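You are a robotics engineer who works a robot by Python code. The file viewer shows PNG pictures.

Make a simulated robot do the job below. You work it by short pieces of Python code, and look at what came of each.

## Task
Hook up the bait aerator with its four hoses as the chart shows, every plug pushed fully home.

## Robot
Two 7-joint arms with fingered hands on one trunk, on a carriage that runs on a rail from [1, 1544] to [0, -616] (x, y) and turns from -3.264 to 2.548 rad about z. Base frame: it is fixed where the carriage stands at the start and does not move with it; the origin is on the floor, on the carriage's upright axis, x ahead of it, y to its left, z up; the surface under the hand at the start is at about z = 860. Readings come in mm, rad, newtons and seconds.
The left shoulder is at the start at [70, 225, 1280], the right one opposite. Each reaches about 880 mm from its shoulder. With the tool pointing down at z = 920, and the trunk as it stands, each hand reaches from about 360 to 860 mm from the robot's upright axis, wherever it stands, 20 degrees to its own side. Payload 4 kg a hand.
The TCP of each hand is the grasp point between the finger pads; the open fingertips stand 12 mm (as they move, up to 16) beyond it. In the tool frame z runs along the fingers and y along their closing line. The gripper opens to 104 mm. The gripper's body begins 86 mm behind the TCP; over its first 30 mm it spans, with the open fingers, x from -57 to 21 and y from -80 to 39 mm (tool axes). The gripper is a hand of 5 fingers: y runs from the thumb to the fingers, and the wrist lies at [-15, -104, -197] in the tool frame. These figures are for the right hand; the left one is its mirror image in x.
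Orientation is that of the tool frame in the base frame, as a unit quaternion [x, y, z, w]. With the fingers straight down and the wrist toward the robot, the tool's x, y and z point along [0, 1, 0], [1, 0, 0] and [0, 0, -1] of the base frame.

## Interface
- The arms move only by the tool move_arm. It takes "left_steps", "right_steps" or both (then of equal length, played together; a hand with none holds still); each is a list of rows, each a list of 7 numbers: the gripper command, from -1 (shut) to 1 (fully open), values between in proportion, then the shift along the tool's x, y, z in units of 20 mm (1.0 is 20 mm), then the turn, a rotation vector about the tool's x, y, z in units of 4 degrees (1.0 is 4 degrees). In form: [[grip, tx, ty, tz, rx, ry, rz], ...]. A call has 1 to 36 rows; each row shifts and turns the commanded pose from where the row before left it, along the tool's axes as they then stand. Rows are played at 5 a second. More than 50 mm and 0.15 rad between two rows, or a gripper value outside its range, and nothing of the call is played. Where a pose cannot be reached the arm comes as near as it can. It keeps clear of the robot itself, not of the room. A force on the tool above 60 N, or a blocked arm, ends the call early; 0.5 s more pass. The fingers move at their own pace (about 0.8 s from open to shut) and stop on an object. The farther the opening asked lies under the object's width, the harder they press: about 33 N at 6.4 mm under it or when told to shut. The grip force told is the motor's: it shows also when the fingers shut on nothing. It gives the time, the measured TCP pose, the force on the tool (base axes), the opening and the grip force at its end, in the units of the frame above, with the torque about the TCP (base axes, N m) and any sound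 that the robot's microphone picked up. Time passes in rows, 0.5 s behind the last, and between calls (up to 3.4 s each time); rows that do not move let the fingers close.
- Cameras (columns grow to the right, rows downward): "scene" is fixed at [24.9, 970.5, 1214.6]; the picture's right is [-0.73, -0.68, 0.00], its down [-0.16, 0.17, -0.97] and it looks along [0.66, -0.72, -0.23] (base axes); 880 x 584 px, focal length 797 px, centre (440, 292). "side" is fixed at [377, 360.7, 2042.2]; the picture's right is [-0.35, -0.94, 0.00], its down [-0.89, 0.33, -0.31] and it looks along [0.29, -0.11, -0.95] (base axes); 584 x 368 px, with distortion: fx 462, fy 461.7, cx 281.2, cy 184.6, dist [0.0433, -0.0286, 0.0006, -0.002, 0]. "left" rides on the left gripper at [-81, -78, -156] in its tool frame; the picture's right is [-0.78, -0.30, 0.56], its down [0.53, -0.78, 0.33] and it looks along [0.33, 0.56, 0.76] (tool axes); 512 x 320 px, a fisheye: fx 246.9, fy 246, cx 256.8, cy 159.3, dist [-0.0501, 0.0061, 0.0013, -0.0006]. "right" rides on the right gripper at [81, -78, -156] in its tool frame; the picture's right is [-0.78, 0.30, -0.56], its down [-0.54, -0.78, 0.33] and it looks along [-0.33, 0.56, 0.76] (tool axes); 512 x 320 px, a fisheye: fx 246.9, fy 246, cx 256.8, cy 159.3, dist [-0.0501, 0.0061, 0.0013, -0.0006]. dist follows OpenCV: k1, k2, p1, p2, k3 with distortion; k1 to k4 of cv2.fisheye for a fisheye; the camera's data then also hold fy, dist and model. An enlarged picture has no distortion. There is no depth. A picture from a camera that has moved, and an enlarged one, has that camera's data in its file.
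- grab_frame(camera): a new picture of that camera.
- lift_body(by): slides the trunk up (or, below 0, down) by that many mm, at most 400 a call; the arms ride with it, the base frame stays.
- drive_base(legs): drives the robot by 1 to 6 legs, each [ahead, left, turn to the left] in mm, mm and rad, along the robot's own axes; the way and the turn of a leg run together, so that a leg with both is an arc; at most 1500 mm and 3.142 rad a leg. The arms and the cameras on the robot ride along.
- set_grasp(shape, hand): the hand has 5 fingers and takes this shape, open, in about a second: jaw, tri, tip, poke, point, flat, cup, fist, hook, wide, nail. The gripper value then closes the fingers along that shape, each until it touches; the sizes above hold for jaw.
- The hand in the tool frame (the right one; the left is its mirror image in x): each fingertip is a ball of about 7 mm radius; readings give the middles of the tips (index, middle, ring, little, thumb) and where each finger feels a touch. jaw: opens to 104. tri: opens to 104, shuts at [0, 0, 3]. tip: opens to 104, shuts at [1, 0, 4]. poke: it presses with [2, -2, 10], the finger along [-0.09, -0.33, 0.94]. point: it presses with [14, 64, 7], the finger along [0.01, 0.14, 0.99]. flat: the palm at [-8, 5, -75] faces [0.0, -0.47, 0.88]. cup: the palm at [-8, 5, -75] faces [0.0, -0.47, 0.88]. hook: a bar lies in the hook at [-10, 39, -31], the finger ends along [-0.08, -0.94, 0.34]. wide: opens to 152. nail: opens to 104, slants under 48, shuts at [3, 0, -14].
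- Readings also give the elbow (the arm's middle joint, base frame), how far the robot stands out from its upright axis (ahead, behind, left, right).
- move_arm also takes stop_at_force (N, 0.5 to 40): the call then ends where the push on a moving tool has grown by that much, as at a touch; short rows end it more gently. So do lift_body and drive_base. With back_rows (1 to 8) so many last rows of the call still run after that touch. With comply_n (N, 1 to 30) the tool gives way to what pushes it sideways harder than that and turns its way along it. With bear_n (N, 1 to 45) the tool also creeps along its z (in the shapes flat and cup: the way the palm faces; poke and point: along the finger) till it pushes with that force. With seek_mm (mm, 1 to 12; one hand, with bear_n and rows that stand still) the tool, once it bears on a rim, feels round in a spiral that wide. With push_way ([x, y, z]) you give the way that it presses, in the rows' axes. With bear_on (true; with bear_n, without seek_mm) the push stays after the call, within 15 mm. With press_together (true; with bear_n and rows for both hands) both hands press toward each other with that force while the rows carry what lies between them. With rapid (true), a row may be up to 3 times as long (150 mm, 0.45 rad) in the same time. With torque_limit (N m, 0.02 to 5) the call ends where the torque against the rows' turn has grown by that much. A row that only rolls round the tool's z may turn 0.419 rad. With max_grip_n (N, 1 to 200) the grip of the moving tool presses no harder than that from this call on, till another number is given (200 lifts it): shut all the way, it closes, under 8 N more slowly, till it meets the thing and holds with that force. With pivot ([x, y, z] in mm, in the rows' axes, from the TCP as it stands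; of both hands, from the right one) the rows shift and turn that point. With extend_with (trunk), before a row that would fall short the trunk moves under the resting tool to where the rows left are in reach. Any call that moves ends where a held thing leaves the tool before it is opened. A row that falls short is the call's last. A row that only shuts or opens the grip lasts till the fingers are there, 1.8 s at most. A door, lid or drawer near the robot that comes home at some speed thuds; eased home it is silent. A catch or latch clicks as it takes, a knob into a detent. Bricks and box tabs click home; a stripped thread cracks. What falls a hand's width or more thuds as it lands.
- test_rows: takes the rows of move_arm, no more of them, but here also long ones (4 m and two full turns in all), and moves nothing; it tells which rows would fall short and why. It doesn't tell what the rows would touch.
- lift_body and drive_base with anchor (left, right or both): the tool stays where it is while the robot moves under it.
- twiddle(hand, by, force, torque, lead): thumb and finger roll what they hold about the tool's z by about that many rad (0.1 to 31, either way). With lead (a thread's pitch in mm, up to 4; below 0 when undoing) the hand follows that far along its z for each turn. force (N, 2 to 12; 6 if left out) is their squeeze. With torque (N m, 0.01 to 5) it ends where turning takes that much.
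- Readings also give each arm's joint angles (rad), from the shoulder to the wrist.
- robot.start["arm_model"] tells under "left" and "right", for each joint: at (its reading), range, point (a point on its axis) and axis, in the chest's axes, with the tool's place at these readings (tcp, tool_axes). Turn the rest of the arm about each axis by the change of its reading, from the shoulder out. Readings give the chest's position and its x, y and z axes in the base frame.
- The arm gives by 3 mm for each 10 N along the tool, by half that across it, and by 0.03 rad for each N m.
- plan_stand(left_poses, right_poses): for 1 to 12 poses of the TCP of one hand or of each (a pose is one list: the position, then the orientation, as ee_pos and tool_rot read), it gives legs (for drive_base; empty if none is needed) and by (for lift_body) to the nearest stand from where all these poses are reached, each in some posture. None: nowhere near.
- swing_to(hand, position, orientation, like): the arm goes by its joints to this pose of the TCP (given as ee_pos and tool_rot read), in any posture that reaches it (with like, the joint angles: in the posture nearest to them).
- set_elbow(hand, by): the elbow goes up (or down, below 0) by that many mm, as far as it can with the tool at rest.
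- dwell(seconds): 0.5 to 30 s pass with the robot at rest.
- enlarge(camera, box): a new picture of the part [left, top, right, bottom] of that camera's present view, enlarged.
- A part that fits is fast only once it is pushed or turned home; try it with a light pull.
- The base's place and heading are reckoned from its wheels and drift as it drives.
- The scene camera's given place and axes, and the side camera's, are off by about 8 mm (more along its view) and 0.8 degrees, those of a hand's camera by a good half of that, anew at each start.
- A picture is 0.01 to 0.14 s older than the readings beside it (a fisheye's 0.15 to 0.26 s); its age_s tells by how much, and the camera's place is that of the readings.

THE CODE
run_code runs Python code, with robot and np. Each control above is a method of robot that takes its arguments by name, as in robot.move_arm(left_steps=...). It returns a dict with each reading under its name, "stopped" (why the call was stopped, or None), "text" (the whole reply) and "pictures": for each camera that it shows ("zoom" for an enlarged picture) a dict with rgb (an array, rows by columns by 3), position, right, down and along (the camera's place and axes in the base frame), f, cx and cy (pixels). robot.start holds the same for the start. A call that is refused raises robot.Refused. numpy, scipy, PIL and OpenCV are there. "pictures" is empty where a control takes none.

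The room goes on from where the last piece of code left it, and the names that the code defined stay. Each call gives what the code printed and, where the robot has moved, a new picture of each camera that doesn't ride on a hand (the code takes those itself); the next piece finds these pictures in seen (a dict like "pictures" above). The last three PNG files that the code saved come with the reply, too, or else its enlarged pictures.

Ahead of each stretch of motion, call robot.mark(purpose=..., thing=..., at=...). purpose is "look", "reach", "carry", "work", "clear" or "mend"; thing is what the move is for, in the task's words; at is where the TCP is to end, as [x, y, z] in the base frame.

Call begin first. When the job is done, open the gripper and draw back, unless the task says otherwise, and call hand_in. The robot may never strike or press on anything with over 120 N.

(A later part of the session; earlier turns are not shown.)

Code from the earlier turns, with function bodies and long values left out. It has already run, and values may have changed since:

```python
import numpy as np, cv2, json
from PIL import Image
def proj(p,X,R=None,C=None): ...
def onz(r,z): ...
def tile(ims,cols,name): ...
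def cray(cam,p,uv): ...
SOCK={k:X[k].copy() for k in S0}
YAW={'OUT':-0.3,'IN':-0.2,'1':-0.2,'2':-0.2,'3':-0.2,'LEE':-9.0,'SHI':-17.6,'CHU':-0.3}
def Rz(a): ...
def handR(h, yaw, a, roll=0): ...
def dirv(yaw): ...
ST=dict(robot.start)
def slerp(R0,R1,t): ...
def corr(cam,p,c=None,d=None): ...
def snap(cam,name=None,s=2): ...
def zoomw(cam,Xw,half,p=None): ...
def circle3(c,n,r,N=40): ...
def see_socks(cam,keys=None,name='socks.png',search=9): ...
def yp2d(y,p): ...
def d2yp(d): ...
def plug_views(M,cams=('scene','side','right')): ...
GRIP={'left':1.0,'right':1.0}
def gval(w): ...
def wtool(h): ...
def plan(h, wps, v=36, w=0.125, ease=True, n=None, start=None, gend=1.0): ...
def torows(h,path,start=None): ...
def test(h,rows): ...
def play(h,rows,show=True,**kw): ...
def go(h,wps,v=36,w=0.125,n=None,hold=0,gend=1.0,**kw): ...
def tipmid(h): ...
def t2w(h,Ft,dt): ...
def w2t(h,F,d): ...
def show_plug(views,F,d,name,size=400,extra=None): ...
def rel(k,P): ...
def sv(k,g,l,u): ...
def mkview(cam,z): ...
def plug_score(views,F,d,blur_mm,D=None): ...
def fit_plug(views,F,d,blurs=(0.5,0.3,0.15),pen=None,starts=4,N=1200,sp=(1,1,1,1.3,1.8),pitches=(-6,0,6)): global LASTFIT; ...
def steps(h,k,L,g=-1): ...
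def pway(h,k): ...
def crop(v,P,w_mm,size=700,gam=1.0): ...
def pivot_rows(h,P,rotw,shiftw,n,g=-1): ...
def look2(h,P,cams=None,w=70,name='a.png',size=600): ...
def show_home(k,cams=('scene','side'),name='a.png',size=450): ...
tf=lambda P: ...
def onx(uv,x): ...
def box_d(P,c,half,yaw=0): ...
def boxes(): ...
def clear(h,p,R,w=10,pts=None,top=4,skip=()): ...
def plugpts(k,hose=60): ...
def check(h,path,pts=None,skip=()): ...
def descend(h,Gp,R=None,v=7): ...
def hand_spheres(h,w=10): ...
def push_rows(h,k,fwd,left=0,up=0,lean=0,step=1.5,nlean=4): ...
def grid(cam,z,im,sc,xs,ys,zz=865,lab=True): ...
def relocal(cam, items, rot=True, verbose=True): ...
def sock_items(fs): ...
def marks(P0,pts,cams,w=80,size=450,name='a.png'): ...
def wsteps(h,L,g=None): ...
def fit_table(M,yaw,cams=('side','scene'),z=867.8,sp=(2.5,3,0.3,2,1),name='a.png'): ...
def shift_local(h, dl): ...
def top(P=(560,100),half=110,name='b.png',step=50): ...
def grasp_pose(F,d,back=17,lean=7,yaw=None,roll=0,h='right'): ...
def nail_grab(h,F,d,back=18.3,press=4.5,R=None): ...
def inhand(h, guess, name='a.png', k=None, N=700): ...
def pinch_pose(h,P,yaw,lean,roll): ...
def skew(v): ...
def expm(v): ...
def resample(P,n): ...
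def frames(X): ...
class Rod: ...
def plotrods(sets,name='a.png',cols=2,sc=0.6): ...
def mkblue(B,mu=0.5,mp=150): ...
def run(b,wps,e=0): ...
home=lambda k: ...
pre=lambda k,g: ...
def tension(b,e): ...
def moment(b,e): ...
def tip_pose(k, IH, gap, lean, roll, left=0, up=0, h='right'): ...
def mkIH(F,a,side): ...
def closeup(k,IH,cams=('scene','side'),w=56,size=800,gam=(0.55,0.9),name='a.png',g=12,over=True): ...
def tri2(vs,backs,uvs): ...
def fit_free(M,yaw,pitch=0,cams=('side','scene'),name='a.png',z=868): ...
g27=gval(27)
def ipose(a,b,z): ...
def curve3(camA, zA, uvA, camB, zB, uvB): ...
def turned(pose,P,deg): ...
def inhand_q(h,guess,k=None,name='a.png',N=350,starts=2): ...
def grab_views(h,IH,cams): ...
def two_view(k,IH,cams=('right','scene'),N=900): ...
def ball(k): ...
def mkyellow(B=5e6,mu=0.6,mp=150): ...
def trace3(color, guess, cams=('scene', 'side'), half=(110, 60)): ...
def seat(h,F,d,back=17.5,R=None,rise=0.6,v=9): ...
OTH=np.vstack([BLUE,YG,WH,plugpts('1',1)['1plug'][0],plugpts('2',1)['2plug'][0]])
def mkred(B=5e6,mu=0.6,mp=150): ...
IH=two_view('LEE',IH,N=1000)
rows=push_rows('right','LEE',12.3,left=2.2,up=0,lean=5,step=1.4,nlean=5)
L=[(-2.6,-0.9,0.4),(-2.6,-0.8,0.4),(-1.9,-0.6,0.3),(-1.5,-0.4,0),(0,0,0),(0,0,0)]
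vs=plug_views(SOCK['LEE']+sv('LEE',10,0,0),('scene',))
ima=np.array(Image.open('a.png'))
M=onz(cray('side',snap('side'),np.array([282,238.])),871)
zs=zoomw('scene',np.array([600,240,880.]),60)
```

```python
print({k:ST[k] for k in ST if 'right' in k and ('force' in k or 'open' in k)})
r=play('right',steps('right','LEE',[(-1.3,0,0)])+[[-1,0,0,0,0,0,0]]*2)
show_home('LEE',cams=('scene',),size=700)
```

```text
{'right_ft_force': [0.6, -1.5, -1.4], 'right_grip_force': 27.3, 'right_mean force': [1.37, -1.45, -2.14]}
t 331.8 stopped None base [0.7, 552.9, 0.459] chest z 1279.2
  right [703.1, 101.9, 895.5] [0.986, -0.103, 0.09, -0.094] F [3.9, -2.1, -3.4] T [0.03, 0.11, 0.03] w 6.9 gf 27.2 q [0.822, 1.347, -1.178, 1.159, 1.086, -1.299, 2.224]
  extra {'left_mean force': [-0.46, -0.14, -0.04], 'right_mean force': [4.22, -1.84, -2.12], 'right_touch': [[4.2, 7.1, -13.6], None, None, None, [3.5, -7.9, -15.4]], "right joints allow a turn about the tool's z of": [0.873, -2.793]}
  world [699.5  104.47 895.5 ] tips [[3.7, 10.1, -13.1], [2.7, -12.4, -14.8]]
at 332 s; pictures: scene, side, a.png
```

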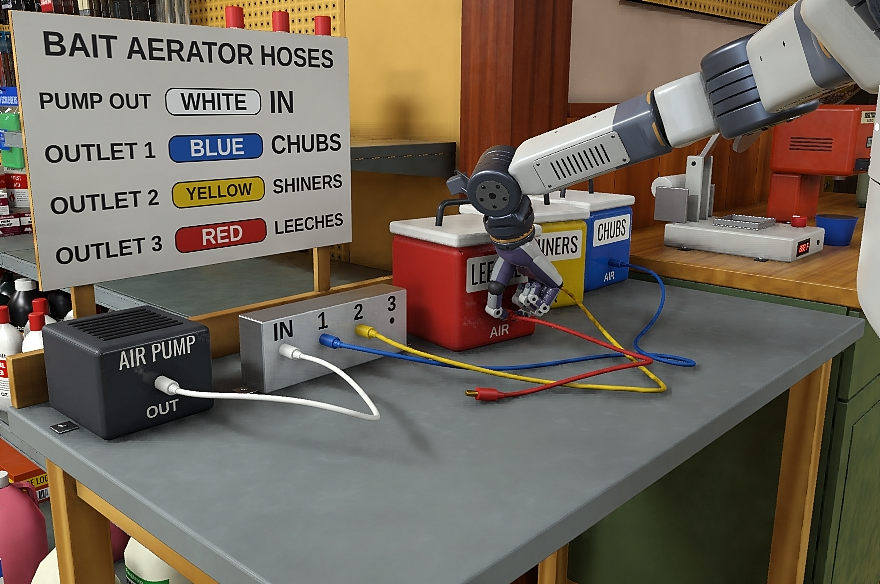

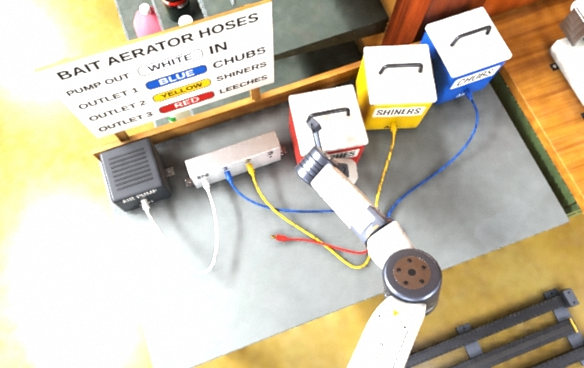

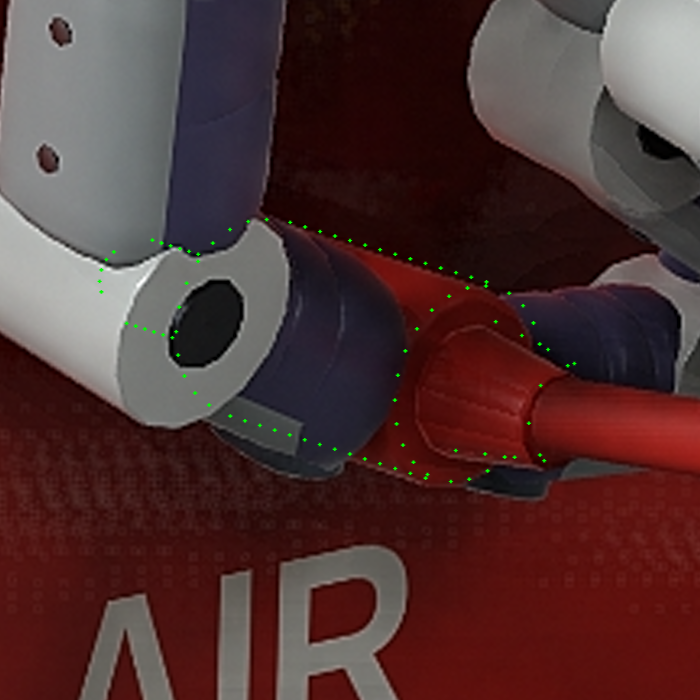

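```python
FB,dB=fit_free((591,281),63,10,z=871)
print(OTH.shape)
# yellow hose near the plug, in the plug's frame
yw=d2yp(dB)[0]; dh=dirv(yw); rt=np.array([dh[1],-dh[0],0]); Gp=FB-17.5*dB
Q=OTH-Gp; m=(np.abs(Q@dh)<70)&(Q@rt>0)&(Q@rt<110)
print(np.c_[Q[m]@dh,Q[m]@rt,OTH[m][:,2]].round(0)[::3])
for lean in (8,14):
  for roll in (0,4,8):
    for w in (22,24,27):
        Gp,Rg,tcp=grasp_pose(FB,yp2d(yw,0),lean=lean,roll=roll)
        print(lean,roll,w,clear('right',tcp+[0,0,1.5],Rg,w,pts={'o':(OTH,3)},top=2))
```

```text
[597.3  293.57 872.03] [63.3  10.57] 0.747
(691, 3)
[[ 70.  86. 898.]
 [ 58.  85. 895.]
 [ 46.  84. 893.]
 [ 34.  83. 890.]
 [ 23.  82. 887.]
 [ 11.  82. 884.]
 [ -1.  82. 881.]
 [-13.  83. 879.]
 [-25.  83. 876.]
 [-36.  84. 874.]
 [-48.  85. 872.]
 [-60.  86. 870.]
 [ 70. 109. 903.]
 [ 64. 104. 901.]
 [ 57.  99. 900.]
 [ 50.  94. 898.]
 [ 43.  89. 897.]
 [ 36.  84. 895.]
 [ 29.  80. 894.]
 [ 22.  75. 893.]
 [ 16.  70. 891.]
 [  9.  65. 890.]
 [  2.  60. 889.]
 [ -5.  55. 888.]
 [-12.  50. 886.]
 [-19.  45. 885.]
 [-26.  41. 884.]
 [-33.  36. 883.]
 [-40.  31. 882.]
 [-47.  27. 880.]
 [-54.  22. 879.]
 [-61.  18. 878.]
 [-69.  14. 877.]]
8 0 22 [(-0.7, 'o', 2), (0.6, 'table', 5)]
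8 0 24 [(-1.1, 'o', 2), (0.6, 'table', 5)]
8 0 27 [(-1.6, 'o', 2), (0.6, 'table', 5)]
8 4 22 [(-4.1, 'o', 2), (0.6, 'table', 0)]
8 4 24 [(-4.5, 'o', 2), (0.5, 'table', 0)]
8 4 27 [(-5.1, 'o', 2), (0.4, 'table', 0)]
8 8 22 [(-6.8, 'o', 2), (-0.8, 'table', 1)]
8 8 24 [(-7.3, 'o', 2), (-1.0, 'table', 1)]
8 8 27 [(-7.9, 'o', 2), (-1.2, 'table', 1)]
14 0 22 [(-1.8, 'o', 2), (0.6, 'table', 5)]
14 0 24 [(-2.1, 'o', 2), (0.6, 'table', 5)]
14 0 27 [(-2.6, 'o', 2), (0.6, 'table', 5)]
14 4 22 [(-5.3, 'o', 2), (0.7, 'table', 0)]
14 4 24 [(-5.7, 'o', 2), (0.7, 'table', 0)]
14 4 27 [(-6.2, 'o', 2), (0.6, 'table', 0)]
14 8 22 [(-8.3, 'o', 2), (-0.8, 'table', 1)]
14 8 24 [(-8.7, 'o', 2), (-0.9, 'table', 1)]
14 8 27 [(-9.5, 'o', 2), (-1.1, 'table', 1)]
at 332 s; pictures: a.png
```

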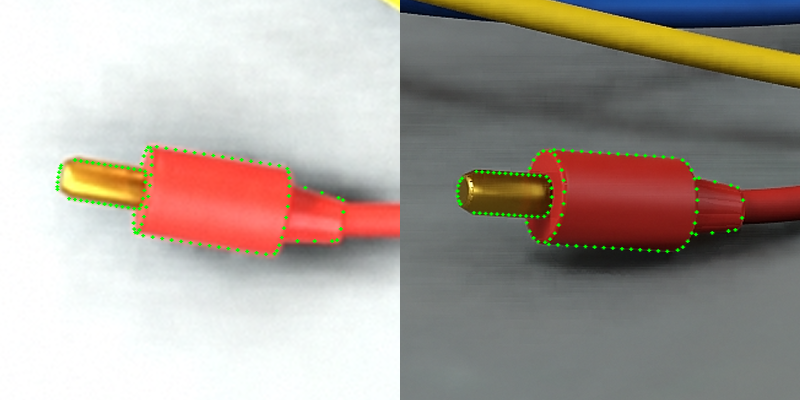

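```python
p,R0=wtool('right'); n=dirv(YAW['LEE'])
yw=d2yp(dB)[0]+2
Gp,Rg,tcp=grasp_pose(FB,yp2d(d2yp(dB)[0],0),lean=14,yaw=yw)
print(tcp,clear('right',tcp+[0,0,1.5],Rg,24,pts={'o':(OTH,3)},top=2))
w1=p+[0,0,30]-12*n
w2=p+[0,0,38]-80*n+[0,12,0]
w3=np.array([588,225,920.])
wps=[(w1,R0,g27),(w2,slerp(R0,Rg,0.08),g27),(w3,slerp(R0,Rg,0.8),g27),(tcp+[0,0,30],Rg,g27)]
GRIP['right']=g27
path=plan('right',wps,v=30,w=0.125)
GRIP['right']=-1
for a,b,g in path: print(a.round(0),clear('right',a,b,27,{'o':(OTH,3)},2))
rows=[[g27,0,0,0,0,0,0]]*3+torows('right',path)
print(len(rows),test('right',rows))
```

```text
[590.12 279.36 852.83] [(-1.7, 'o', 14), (0.6, 'table', 5)]
[695. 105. 913.] [(12.6, 'LEE', 5), (15.1, 'LEElid', 21)]
[679. 108. 928.] [(29.6, 'LEElid', 7), (30.0, 'LEE', 5)]
[645. 117. 932.] [(59.3, 'LEElid', 26), (64.5, 'LEE', 1)]
[621. 129. 933.] [(72.0, 'LEElid', 26), (72.3, 'o', 0)]
[613. 139. 933.] [(70.7, 'o', 0), (76.1, 'table', 1)]
[606. 149. 933.] [(69.8, 'o', 0), (76.1, 'table', 1)]
[600. 160. 932.] [(64.9, 'o', 5), (75.8, 'table', 1)]
[596. 171. 930.] [(61.0, 'o', 5), (75.1, 'table', 1)]
[592. 183. 928.] [(58.7, 'o', 5), (73.7, 'table', 0)]
[590. 196. 926.] [(55.0, 'o', 4), (71.7, 'table', 0)]
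[588. 211. 923.] [(52.2, 'o', 4), (69.2, 'table', 0)]
[588. 227. 919.] [(43.1, 'o', 0), (66.0, 'table', 0)]
[588. 250. 906.] [(27.0, 'o', 0), (52.7, 'table', 0)]
[589. 270. 890.] [(12.0, 'o', 1), (36.6, 'table', 5)]
[590. 279. 883.] [(11.0, 'o', 1), (29.1, 'table', 5)]
18 every row is in reach
right fingertips at the last pose, as now bent (base frame): [[599.0, 272.0, 895.0], [579.0, 256.0, 937.0], [568.0, 241.0, 939.0], [564.0, 230.0, 941.0], [579.0, 280.0, 897.0]]
at 332 s; pictures: scene, side
```

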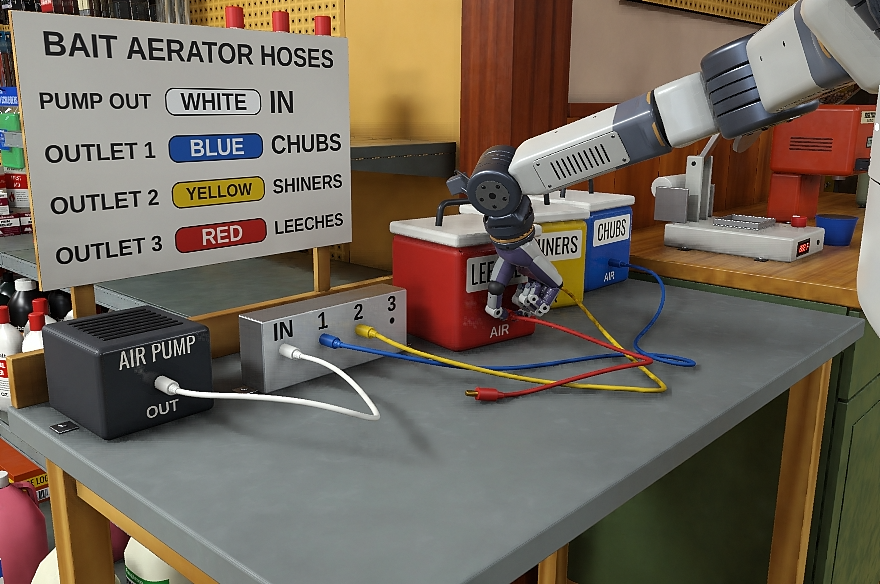

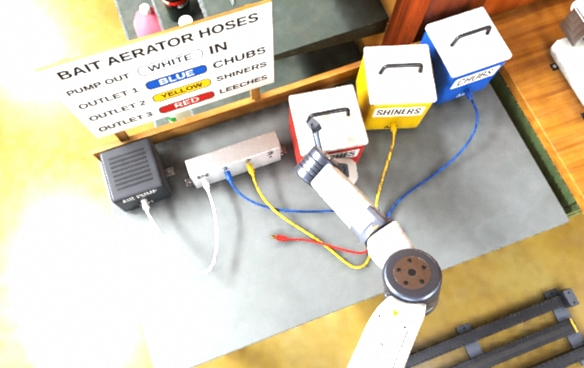

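```python
robot.mark(purpose='clear',thing='red plug in LEECHES',at=[float(x) for x in w2])
GRIP['right']=g27
rows=[[g27,0,0,0,0,0,0]]*3+torows('right',plan('right',wps[:2],v=30,w=0.125))
r=play('right',rows)
robot.mark(purpose='reach',thing='free plug of the red hose',at=[float(x) for x in tcp])
r=go('right',[(w3,slerp(R0,Rg,0.8),gval(25)),(tcp+[0,0,30],Rg,gval(25))],v=30,hold=3)
F2,d2=fit_table(FB-10*dB,d2yp(dB)[0],cams=('right','scene'),z=870.2,sp=(2.5,3,0.3,2,6))
print(F2-FB)
show_home('LEE',cams=('scene',),name='b.png',size=600)
snap('right','c',2)
```

```text
t 335.0 stopped None base [0.7, 552.9, 0.459] chest z 1279.2
  right [620.9, 124.9, 934.9] [0.99, -0.047, 0.094, -0.091] F [-0.3, 0.6, 0.1] T [-0.01, 0.0, -0.05] w 27.9 gf 0.0 q [0.738, 1.641, -1.211, 1.667, 1.086, -1.267, 2.409]
  extra {"right joints allow a turn about the tool's z of": [1.222, -6.283]}
  world [617.3  127.49 934.9 ] tips [[2.1, 20.9, -13.4], [2.1, -22.3, -14.9]]
t 338.0 stopped None base [0.7, 552.9, 0.459] chest z 1279.8
  right [593.4, 277.2, 880.4] [0.836, 0.535, 0.101, -0.065] F [-0.7, -0.2, -0.2] T [0.02, -0.01, 0.05] w 25.1 gf 0.1 q [0.585, 1.616, -1.347, 1.984, 0.302, -0.754, 2.143]
  extra {'left_mean force': [0.31, 0.17, -0.21], 'right_mean force': [0.06, -0.01, -0.21], "right joints allow a turn about the tool's z of": [1.92, -0.698]}
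  world [589.84 279.8  880.4 ] tips [[1.8, 20.5, -14.0], [1.7, -21.0, -14.3]]
[597.03 294.48 872.45] [63.87 13.19] 0.664
[-0.28  0.91  0.42]
at 338 s; pictures: scene, side, a.png, b.png, c.png
```

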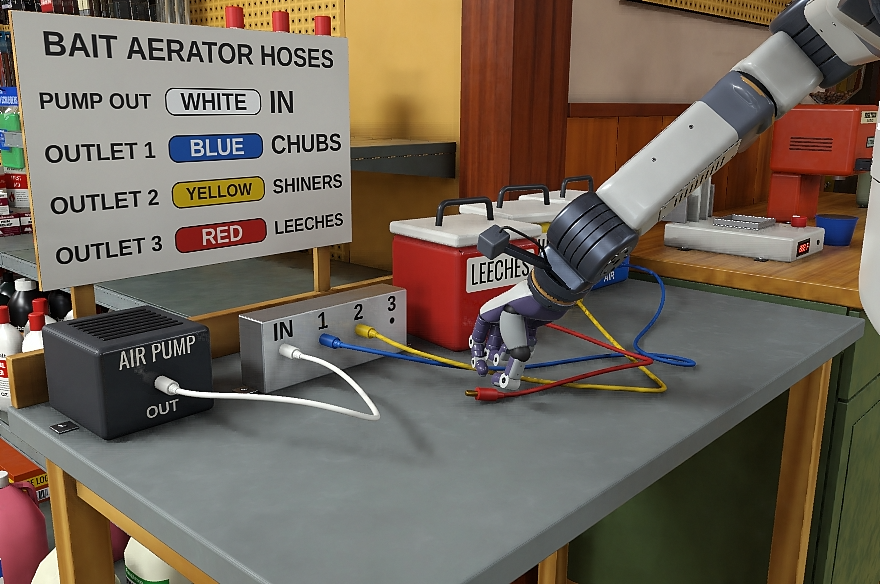

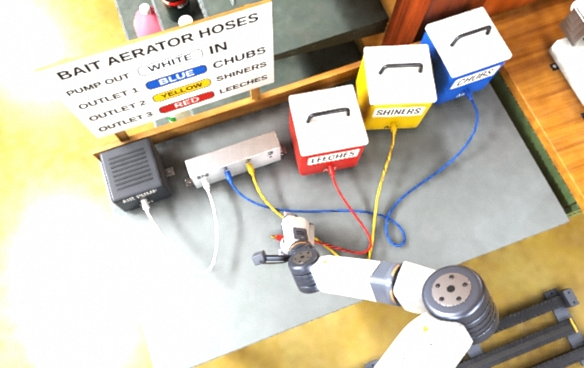

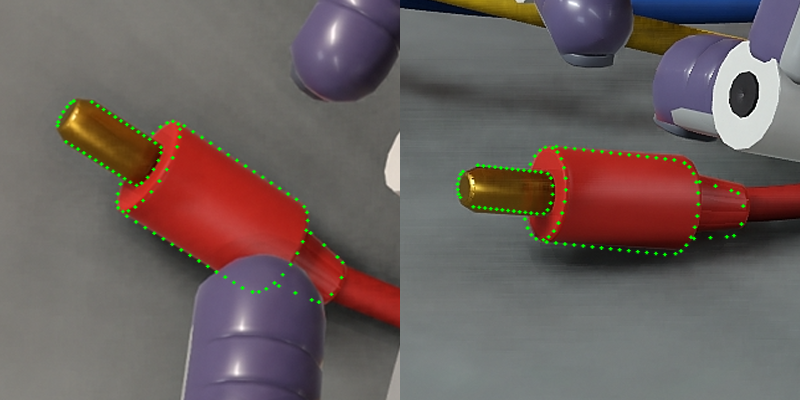

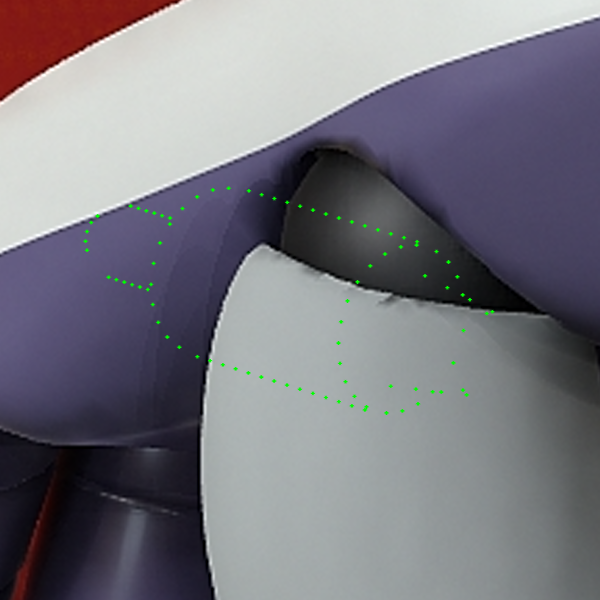

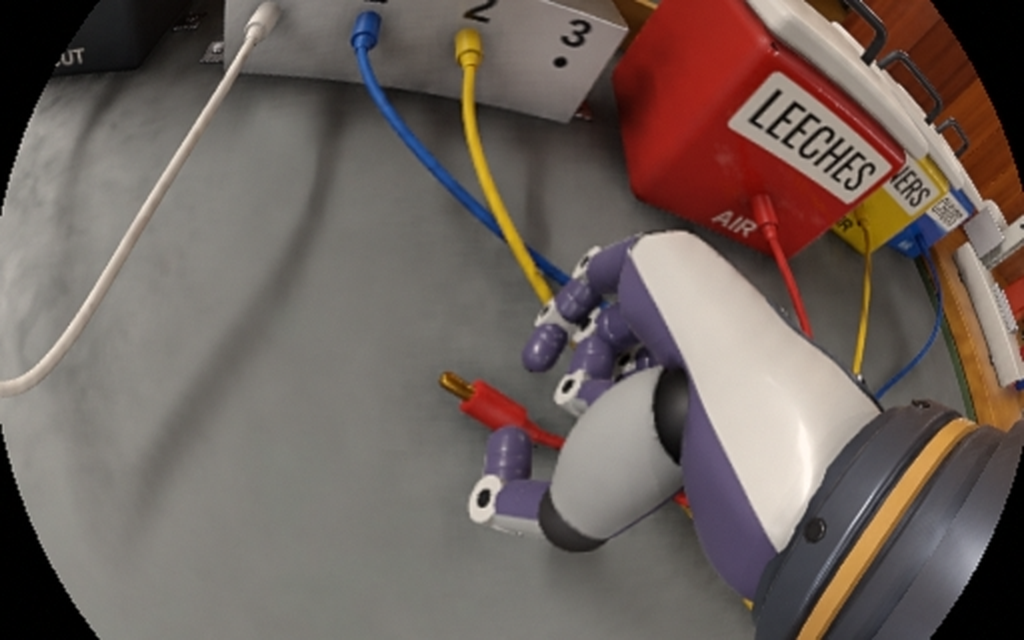

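```python
shift_local('right',F2-FB)
yw=63.6+1
r=seat('right',FB,yp2d(63.5,0),back=17.3,R=handR('right',yw,14,0),rise=1.6)
if r is not None:
    IH=w2t('right',FB,dB); print(IH)
    IH=two_view('3',IH)
    print(t2w('right',*IH),tipmid('right'))
```

```text
down [589.78 275.8  871.  ] err [ 0.39  1.34 -1.35] None
touch [[607.5  269.29 867.1 ]
 [570.22 288.45 867.92]] F [-0.37, -0.11, 3.2] tcp z 852.7972704005554 err [ 1.19 -1.16]
t 343.3 stopped None base [0.7, 552.9, 0.459] chest z 1279.8
  right [596.7, 277.4, 853.3] [0.839, 0.531, 0.101, -0.065] F [0.1, -0.2, -0.9] T [-0.02, -0.01, 0.01] w 8.7 gf 9.0 q [0.559, 1.559, -1.363, 1.923, 0.241, -0.744, 2.199]
  extra {'left_mean force': [-0.1, -0.03, -0.1], 'right_mean force': [-0.05, -0.17, -0.08], 'right_touch': [[3.2, 5.5, -13.9], None, None, None, [2.9, -8.1, -15.1]], "right joints allow a turn about the tool's z of": [1.92, -0.524]}
  world [593.42 279.09 853.3 ] tips [[2.1, 11.0, -14.1], [3.5, -13.8, -15.9]]
rose 0.5 err [-2.61 -0.76] tips [[602.82 273.17 867.47]
 [580.81 284.63 869.6 ]]
(array([ 18.79,  -2.72, -14.67]), array([1.  , 0.02, 0.06]))
tool (array([ 19.74,  -0.78, -15.07]), array([ 1.  , -0.06, -0.  ])) yaw/pitch [67.96 13.97] 0.61 BALL [193.86  64.89 -34.73] tail [210.11  24.36 -45.6 ] pinch [205.39  40.37 -41.49]
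(array([599.42, 293.49, 872.64]), array([0.36, 0.9 , 0.24])) [591.81 278.9  868.53]
at 343 s; pictures: scene, side, a.png
```

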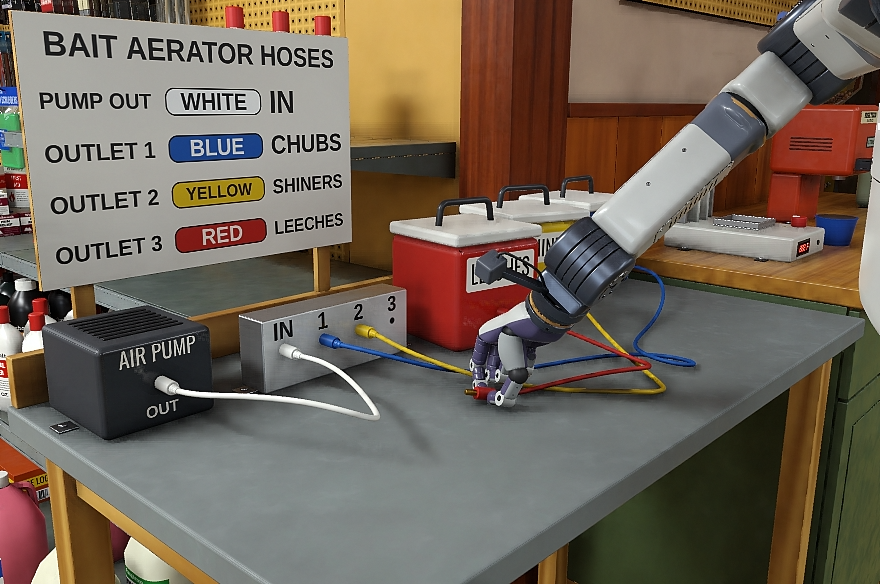

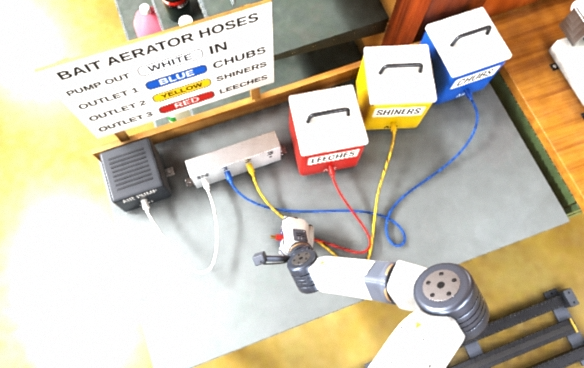

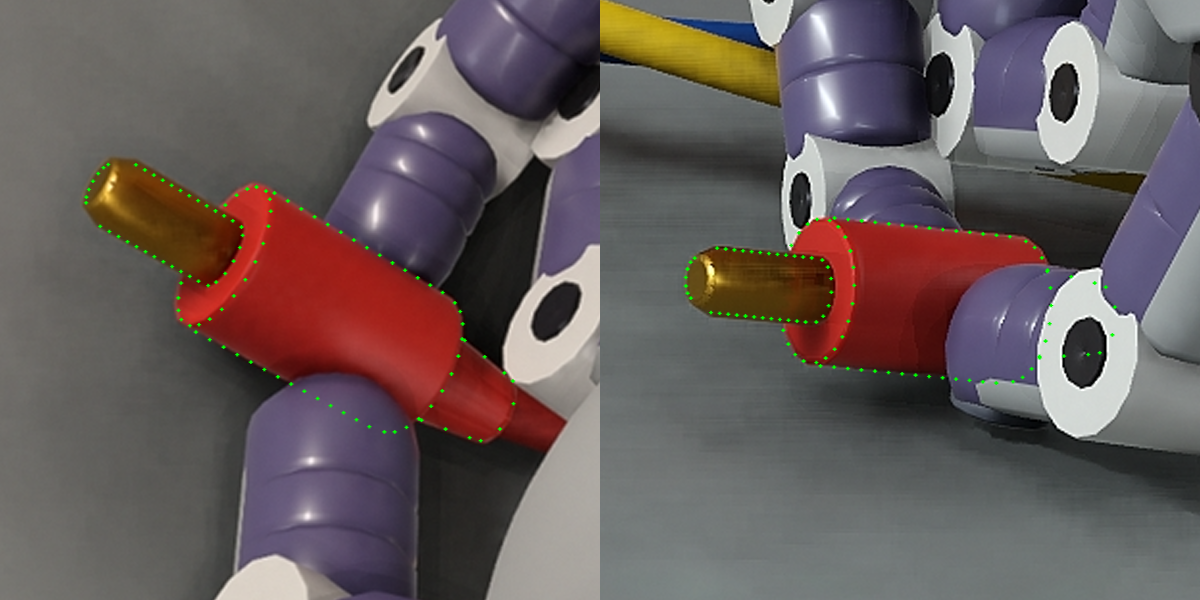

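```python
yp=np.array([SOCK['2']+sv('2',g,0,0) for g in np.arange(0,25,3.)])
PT={'o':(OTH,3),'yp':(yp,7.5)}
for gap,left,up in [(58,3,6),(45,3,4),(30,2,2),(20,1,0),(7,0,0),(-14,0,0)]:
    for roll in (0,3,6):
        a,b=tip_pose('3',IH,gap,4,roll,left,up)
        print(gap,roll,a.round(0),clear('right',a,b,9,PT,3))
print(t2w('right',*IH))
```

```text
58 0 [706. 241. 899.] [(4.1, 'o', 5), (22.3, 'LEE', 2), (33.0, 'LEElid', 3)]
58 3 [706. 242. 899.] [(5.7, 'o', 5), (21.4, 'LEE', 2), (31.4, 'LEElid', 3)]
58 6 [707. 243. 899.] [(7.4, 'o', 5), (20.6, 'LEE', 2), (30.2, 'LEElid', 3)]
45 0 [719. 241. 897.] [(4.4, 'o', 5), (13.5, 'LEE', 2), (29.9, 'LEElid', 3)]
45 3 [719. 242. 897.] [(5.5, 'o', 5), (12.3, 'LEE', 2), (28.2, 'LEElid', 3)]
45 6 [720. 243. 897.] [(6.9, 'o', 5), (11.2, 'LEE', 2), (27.1, 'LEElid', 3)]
30 0 [734. 240. 895.] [(6.4, 'o', 5), (9.0, 'LEE', 2), (22.7, 'yp', 5)]
30 3 [734. 241. 895.] [(7.0, 'o', 5), (7.6, 'LEE', 2), (22.9, 'yp', 5)]
30 6 [735. 242. 895.] [(6.4, 'LEE', 2), (7.9, 'o', 5), (23.3, 'yp', 5)]
20 0 [744. 239. 893.] [(7.9, 'o', 5), (9.5, 'LEE', 2), (15.3, 'yp', 5)]
20 3 [744. 240. 893.] [(8.2, 'LEE', 2), (8.2, 'o', 5), (15.4, 'yp', 5)]
20 6 [745. 241. 893.] [(7.0, 'LEE', 2), (8.8, 'o', 5), (15.8, 'yp', 5)]
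7 0 [757. 238. 893.] [(8.1, 'yp', 5), (9.8, 'o', 5), (10.5, 'LEE', 2)]
7 3 [757. 239. 893.] [(8.3, 'yp', 5), (9.2, 'LEE', 2), (9.9, 'o', 5)]
7 6 [758. 240. 893.] [(8.0, 'LEE', 2), (8.6, 'yp', 5), (10.3, 'o', 5)]
-14 0 [778. 238. 893.] [(1.2, 'manifold', 6), (5.6, 'yp', 5), (10.1, 'o', 5)]
-14 3 [778. 239. 893.] [(1.5, 'manifold', 6), (5.6, 'yp', 5), (10.2, 'o', 5)]
-14 6 [779. 240. 893.] [(1.8, 'manifold', 6), (6.0, 'yp', 5), (10.5, 'o', 5)]
(array([599.42, 293.49, 872.64]), array([0.36, 0.9 , 0.24]))
at 343 s; pictures: none, as the robot has not moved
```

```python
p,R0=wtool('right')
a,b=tip_pose('3',IH,58,4,3,1.5,8)
wps=[(p+[0,2,32],R0,-1),(np.array([622,268,918.]),slerp(R0,b,0.45),-1),(np.array([675,247,914.]),slerp(R0,b,0.93),-1),(a,b,-1)]
path=plan('right',wps,v=22,w=0.11)
for q,Rq,g in path: print(q.round(0),clear('right',q,Rq,9,PT,2))
robot.mark(purpose='carry',thing='red plug to outlet 3',at=[float(x) for x in a])
r=go('right',wps,v=22,w=0.11,hold=2,max_grip_n=14)
fs=see_socks('right',['3'],search=12)
snap('right','c',2)
```

```text
[593. 280. 866.] [(5.4, 'o', 14), (12.1, 'table', 5)]
[593. 281. 885.] [(18.1, 'o', 1), (31.5, 'table', 5)]
[595. 280. 896.] [(22.7, 'o', 1), (42.3, 'table', 5)]
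[600. 278. 905.] [(27.1, 'o', 1), (51.7, 'table', 5)]
[606. 275. 912.] [(31.0, 'o', 1), (58.7, 'table', 0)]
[614. 272. 916.] [(34.1, 'o', 1), (63.2, 'table', 0)]
[622. 268. 918.] [(35.6, 'o', 1), (65.0, 'table', 0)]
[629. 265. 918.] [(33.9, 'o', 0), (64.8, 'table', 0)]
[637. 261. 918.] [(32.3, 'o', 0), (64.4, 'table', 0)]
[646. 257. 917.] [(31.7, 'o', 0), (63.7, 'table', 0)]
[657. 253. 916.] [(30.8, 'o', 4), (62.3, 'LEE', 2)]
[669. 249. 915.] [(27.7, 'o', 4), (53.1, 'LEE', 2)]
[684. 245. 911.] [(19.9, 'o', 5), (40.5, 'LEE', 2)]
[699. 242. 904.] [(10.8, 'o', 5), (27.0, 'LEE', 2)]
[706. 241. 901.] [(8.2, 'o', 5), (20.5, 'LEE', 2)]
t 346.8 stopped None base [0.7, 552.9, 0.459] chest z 1280.0
  right [707.8, 237.9, 902.8] [0.998, -0.028, 0.038, -0.028] F [0.0, -0.5, -0.6] T [0.02, 0.02, 0.03] w 8.1 gf 14.4 q [0.901, 1.114, -1.124, 1.283, 0.845, -1.653, 2.279]
  extra {'left_mean force': [0.07, 0.02, 0.11], 'right_mean force': [0.69, -0.17, -0.53], 'right_touch': [[3.7, 5.7, -14.0], None, None, None, [2.5, -8.2, -15.8]], "right joints allow a turn about the tool's z of": [1.222, -1.745]}
  world [704.51 239.56 902.8 ] tips [[2.6, 9.7, -13.1], [2.0, -13.5, -14.5]]
at 347 s; pictures: scene, side, c.png
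```

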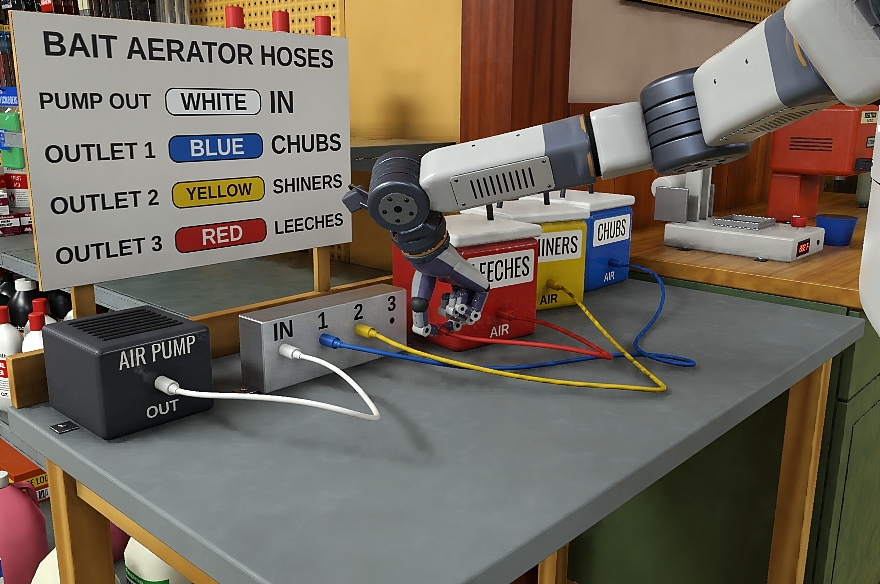

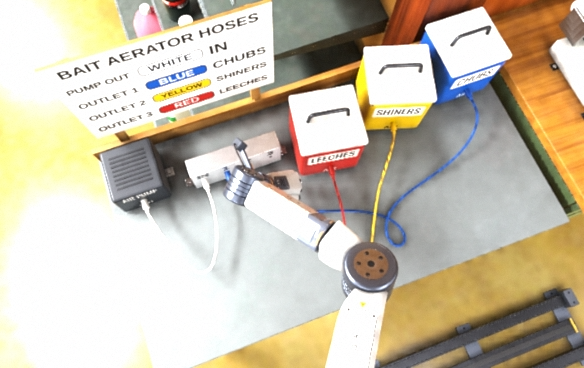

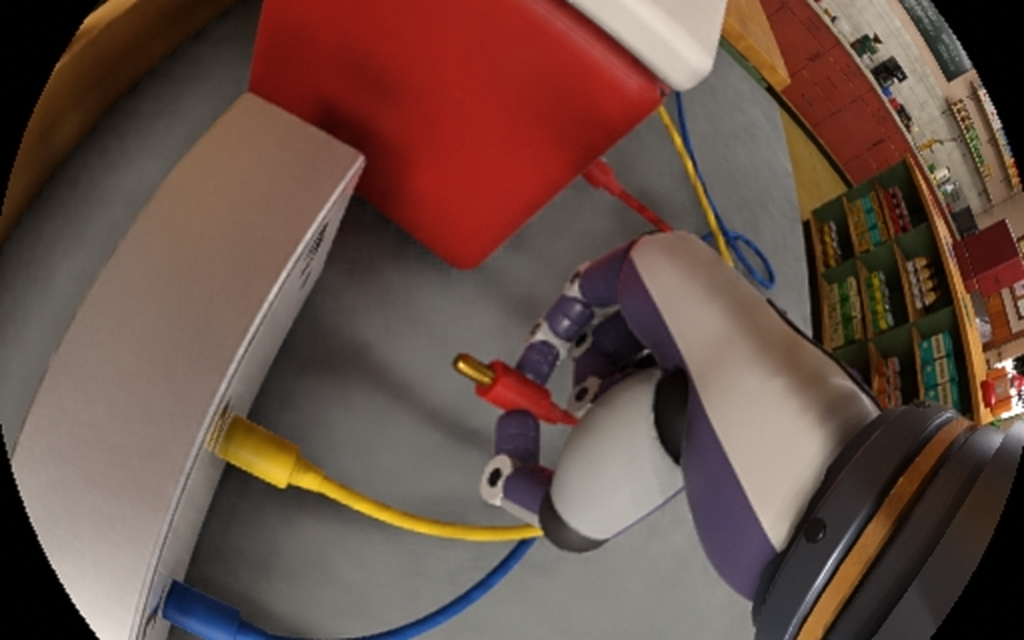

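```python
vs=plug_views(SOCK['2']+sv('2',10,0,0),('right',))
d=dirv(YAW['2'])
pen=lambda F_,d_:0.3*(F_[2]-910)**2+0.05*((d2yp(d_)[0]-YAW['2'])**2+d2yp(d_)[1]**2)
Fy,dy,sc=fit_plug(vs,SOCK['2'].copy(),d,sp=(1.5,1.5,0.2,0.5,0.5),N=1200,blurs=(0.8,0.4,0.2),pen=pen)
print(Fy-SOCK['2'],d2yp(dy),sc); show_plug(vs,Fy,dy,'b.png',500)
z=zoomw('right',SOCK['3'],22)
im=np.ascontiguousarray(z['rgb'].copy()); R_,C_=corr('right',z)
for u in proj(z,circle3(SOCK['3'],dirv(YAW['3']),3.7),R_,C_): cv2.circle(im,(int(round(u[0])),int(round(u[1]))),1,(0,255,0),-1)
Image.fromarray(im).resize((im.shape[1]*2,im.shape[0]*2)).save('c.png')
IH=two_view('3',IH)
```

```text
[ 0.06 -2.56 -0.  ] [-0.16 -0.02] 0.48751597065390706
tool (array([ 22.66,  -1.9 , -17.93]), array([ 0.97, -0.04, -0.24])) yaw/pitch [-1.71 18.53] 0.41 BALL [60.86  0.84 15.91] tail [103.51   1.96   1.61] pinch [91.24  2.45  6.79]
at 354 s; pictures: b.png, c.png, a.png
```

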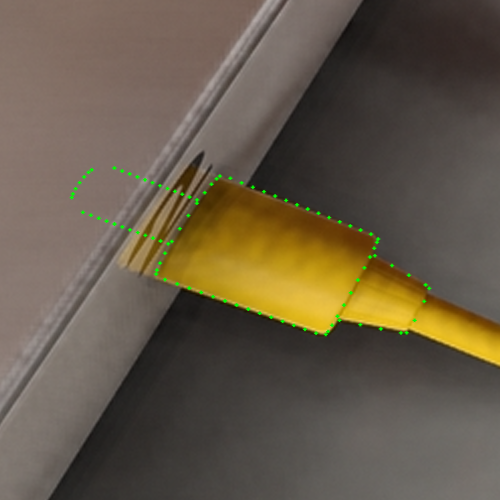

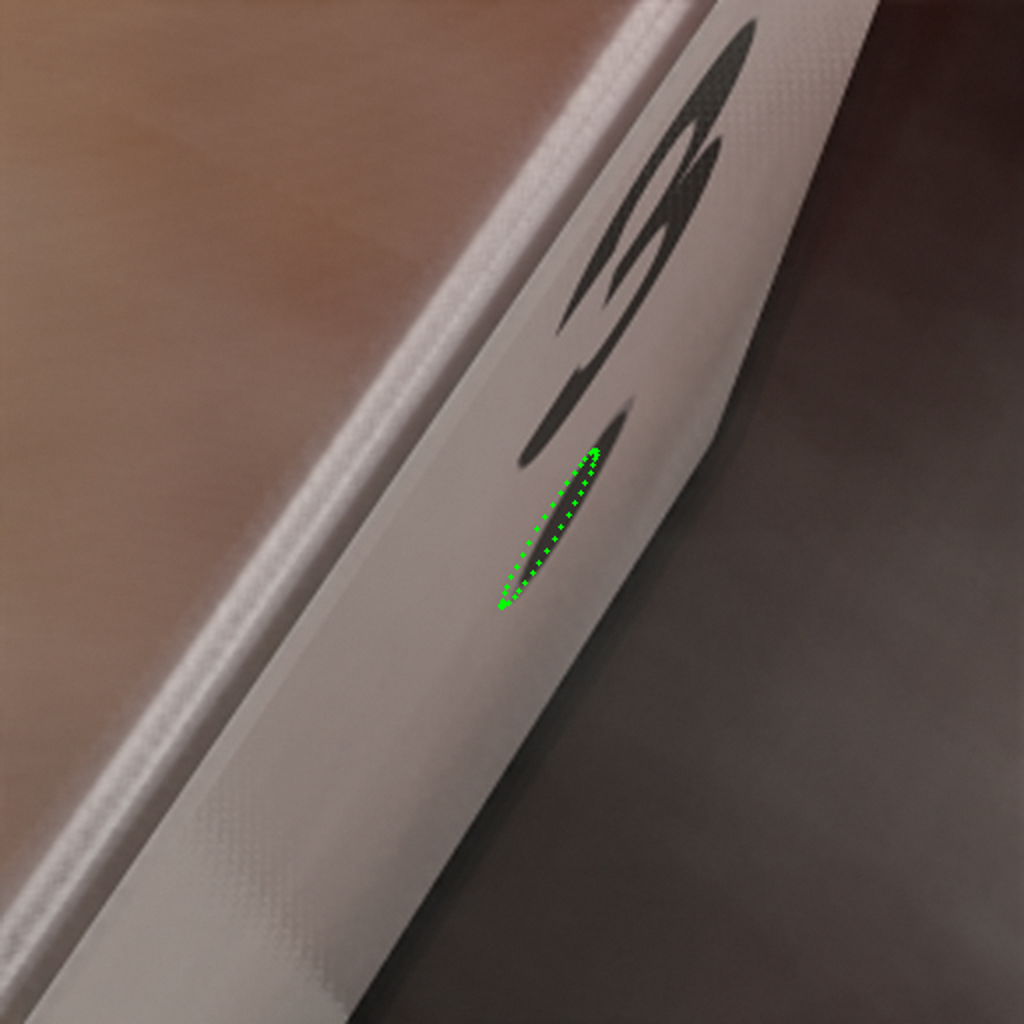

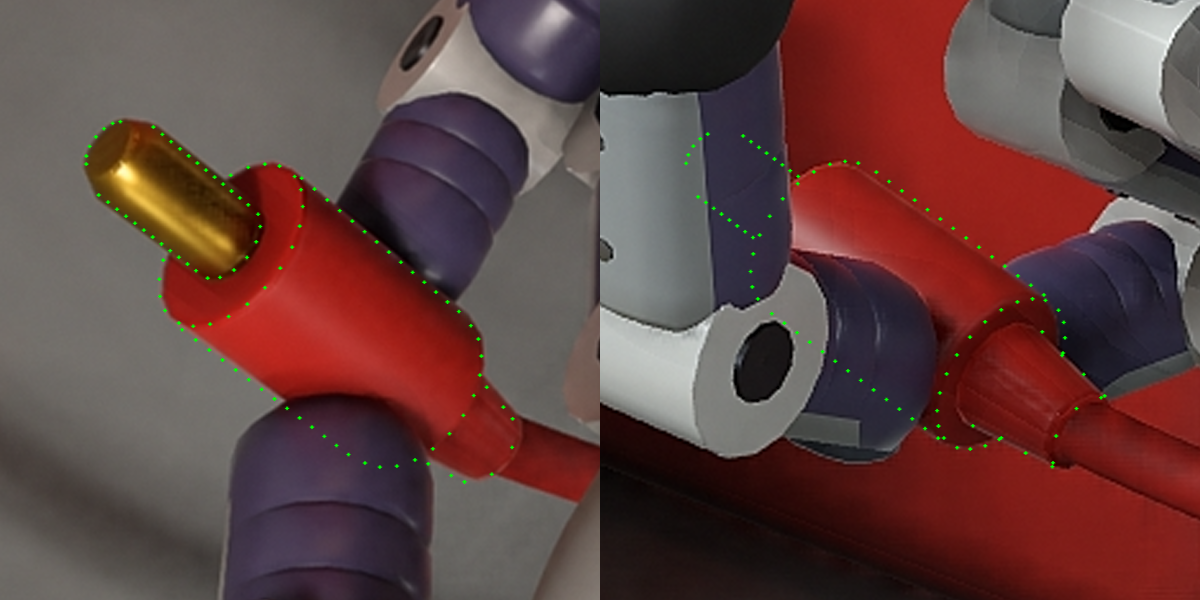

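```python
shift_local('right',np.array([0.06,-2.1,0]))
IH=two_view('3',IH)
a,b=tip_pose('3',IH,7,2,3,0,0)
p,R0=wtool('right')
mid=(p+a)/2+[0,0.5,1]
wps=[(mid,slerp(R0,b,0.6),-1),(a,b,-1)]
path=plan('right',wps,v=12,w=0.08)
cl=[clear('right',q,Rq,9,PT,1)[0] for q,Rq,g in path]; print(cl)
if min(c[0] for c in cl)>1.5:
    r=go('right',wps,v=12,w=0.08,hold=2,max_grip_n=17)
    IH=two_view('3',IH)
    closeup('3',IH,cams=('scene','right'),name='b.png',g=6,w=50,size=700)
```

```text
tool (array([ 21.52,  -2.83, -18.43]), array([ 0.96, -0.12, -0.25])) yaw/pitch [ 3.04 19.08] 0.39 BALL [62.1   4.76 16.48] tail [104.55   2.35   1.77] pinch [91.3   4.55  6.79]
[(8.8, 'o', 5), (8.1, 'o', 5), (6.6, 'LEE', 2), (7.3, 'LEE', 2), (7.8, 'LEE', 2), (8.1, 'LEE', 2)]
t 359.4 stopped None base [0.7, 552.9, 0.459] chest z 1280.0
  right [760.8, 234.8, 887.3] [0.998, -0.058, 0.021, -0.023] F [-1.0, -0.3, 0.2] T [0.0, 0.02, 0.05] w 7.3 gf 17.0 q [1.012, 0.897, -1.129, 0.843, 0.782, -1.604, 2.112]
  extra {'left_mean force': [0.39, 0.42, -0.04], 'right_mean force': [0.06, 0.09, -0.42], 'right_touch': [[5.9, 5.9, -14.4], None, None, None, [3.4, -8.9, -14.4]], "right joints allow a turn about the tool's z of": [0.349, -1.745]}
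  world [757.45 238.55 887.3 ] tips [[6.9, 9.1, -13.2], [2.7, -13.5, -16.4]]
tool (array([ 21.56,  -4.53, -20.66]), array([ 0.92, -0.21, -0.34])) yaw/pitch [ 5.67 22.51] 0.38 BALL [8.51 2.78 3.17] tail [ 49.86  -1.47 -14.06] pinch [35.26  1.59 -7.66]
at 360 s; pictures: scene, side, a.png, b.png
```

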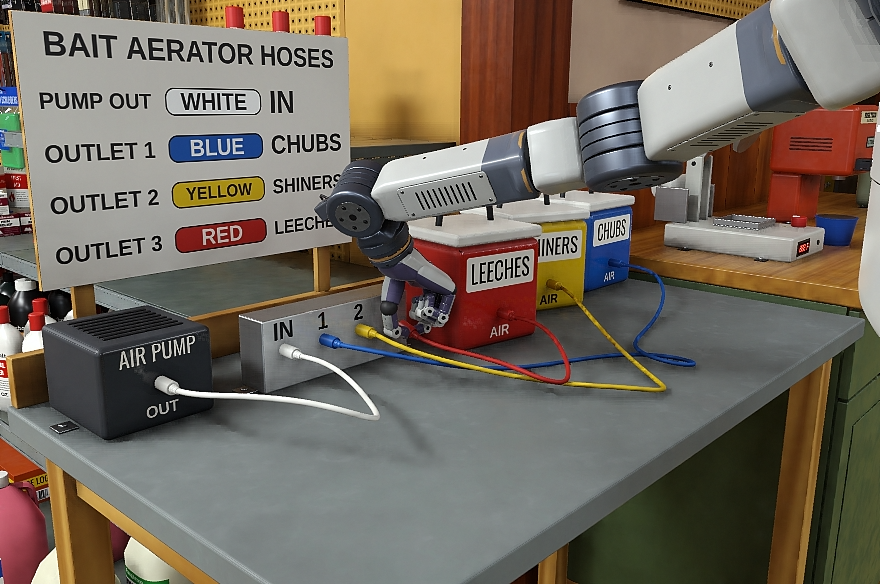

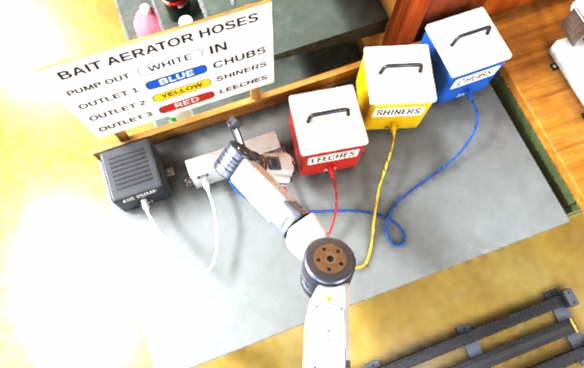

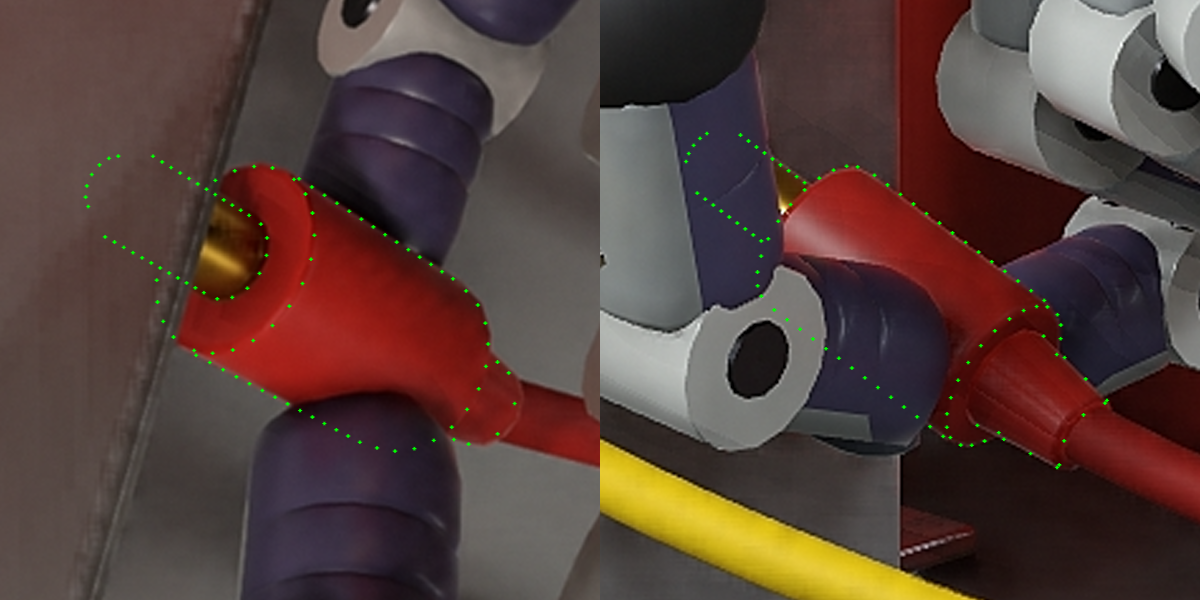

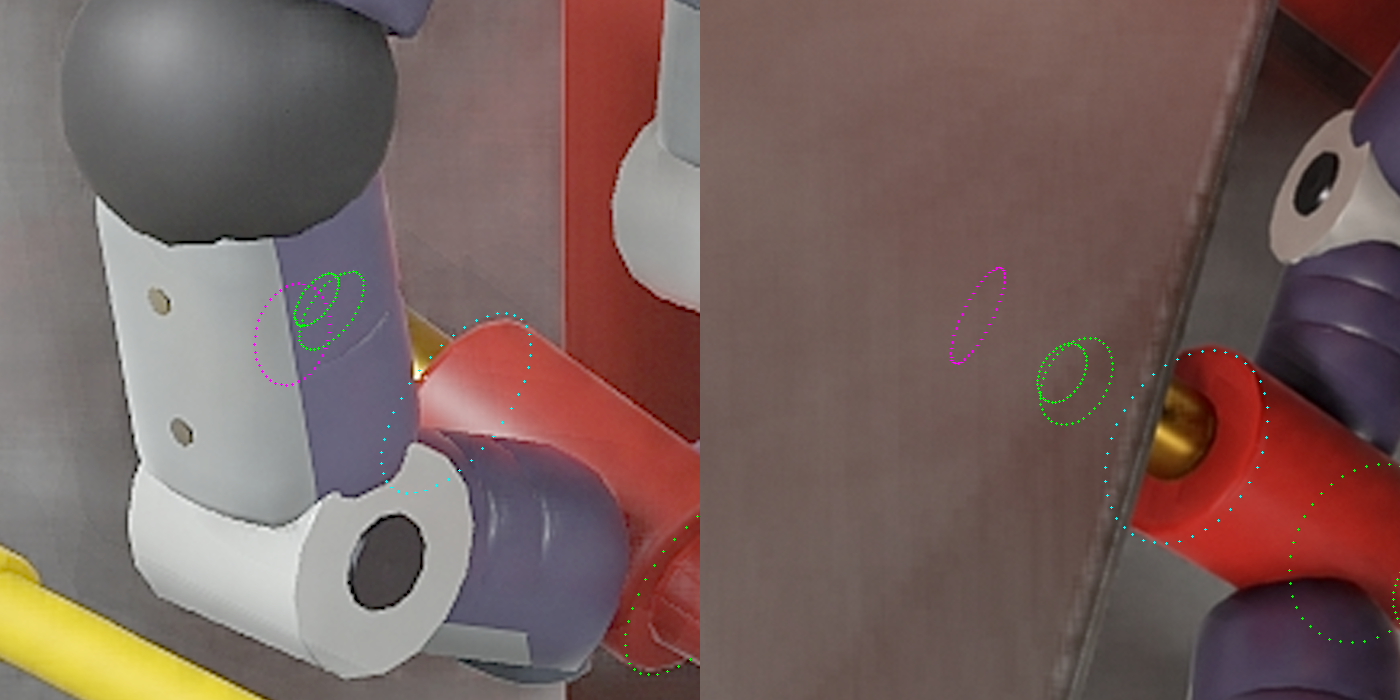

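```python
vs=plug_views(SOCK['2']+sv('2',18,0,0),('right',))
Fy,dy,sc=fit_plug(vs,SOCK['2'].copy(),dirv(YAW['2']),sp=(1.5,1.5,0.2,0.5,0.5),N=1200,blurs=(0.8,0.4,0.2),pen=pen)
print(Fy-SOCK['2'],d2yp(dy),sc); show_plug(vs,Fy,dy,'b.png',600)
IH=two_view('3',IH,N=1500)
snap('right','c',2)
```

```text
[ 0.95 -0.5  -0.01] [-0.14  0.  ] 0.21868154774224394
tool (array([ 21.92,  -3.97, -20.25]), array([ 0.93, -0.19, -0.32])) yaw/pitch [ 4.12 21.58] 0.37 BALL [8.11 1.94 2.58] tail [ 49.84  -1.21 -13.97] pinch [35.26  1.59 -7.66]
at 360 s; pictures: b.png, a.png, c.png
```

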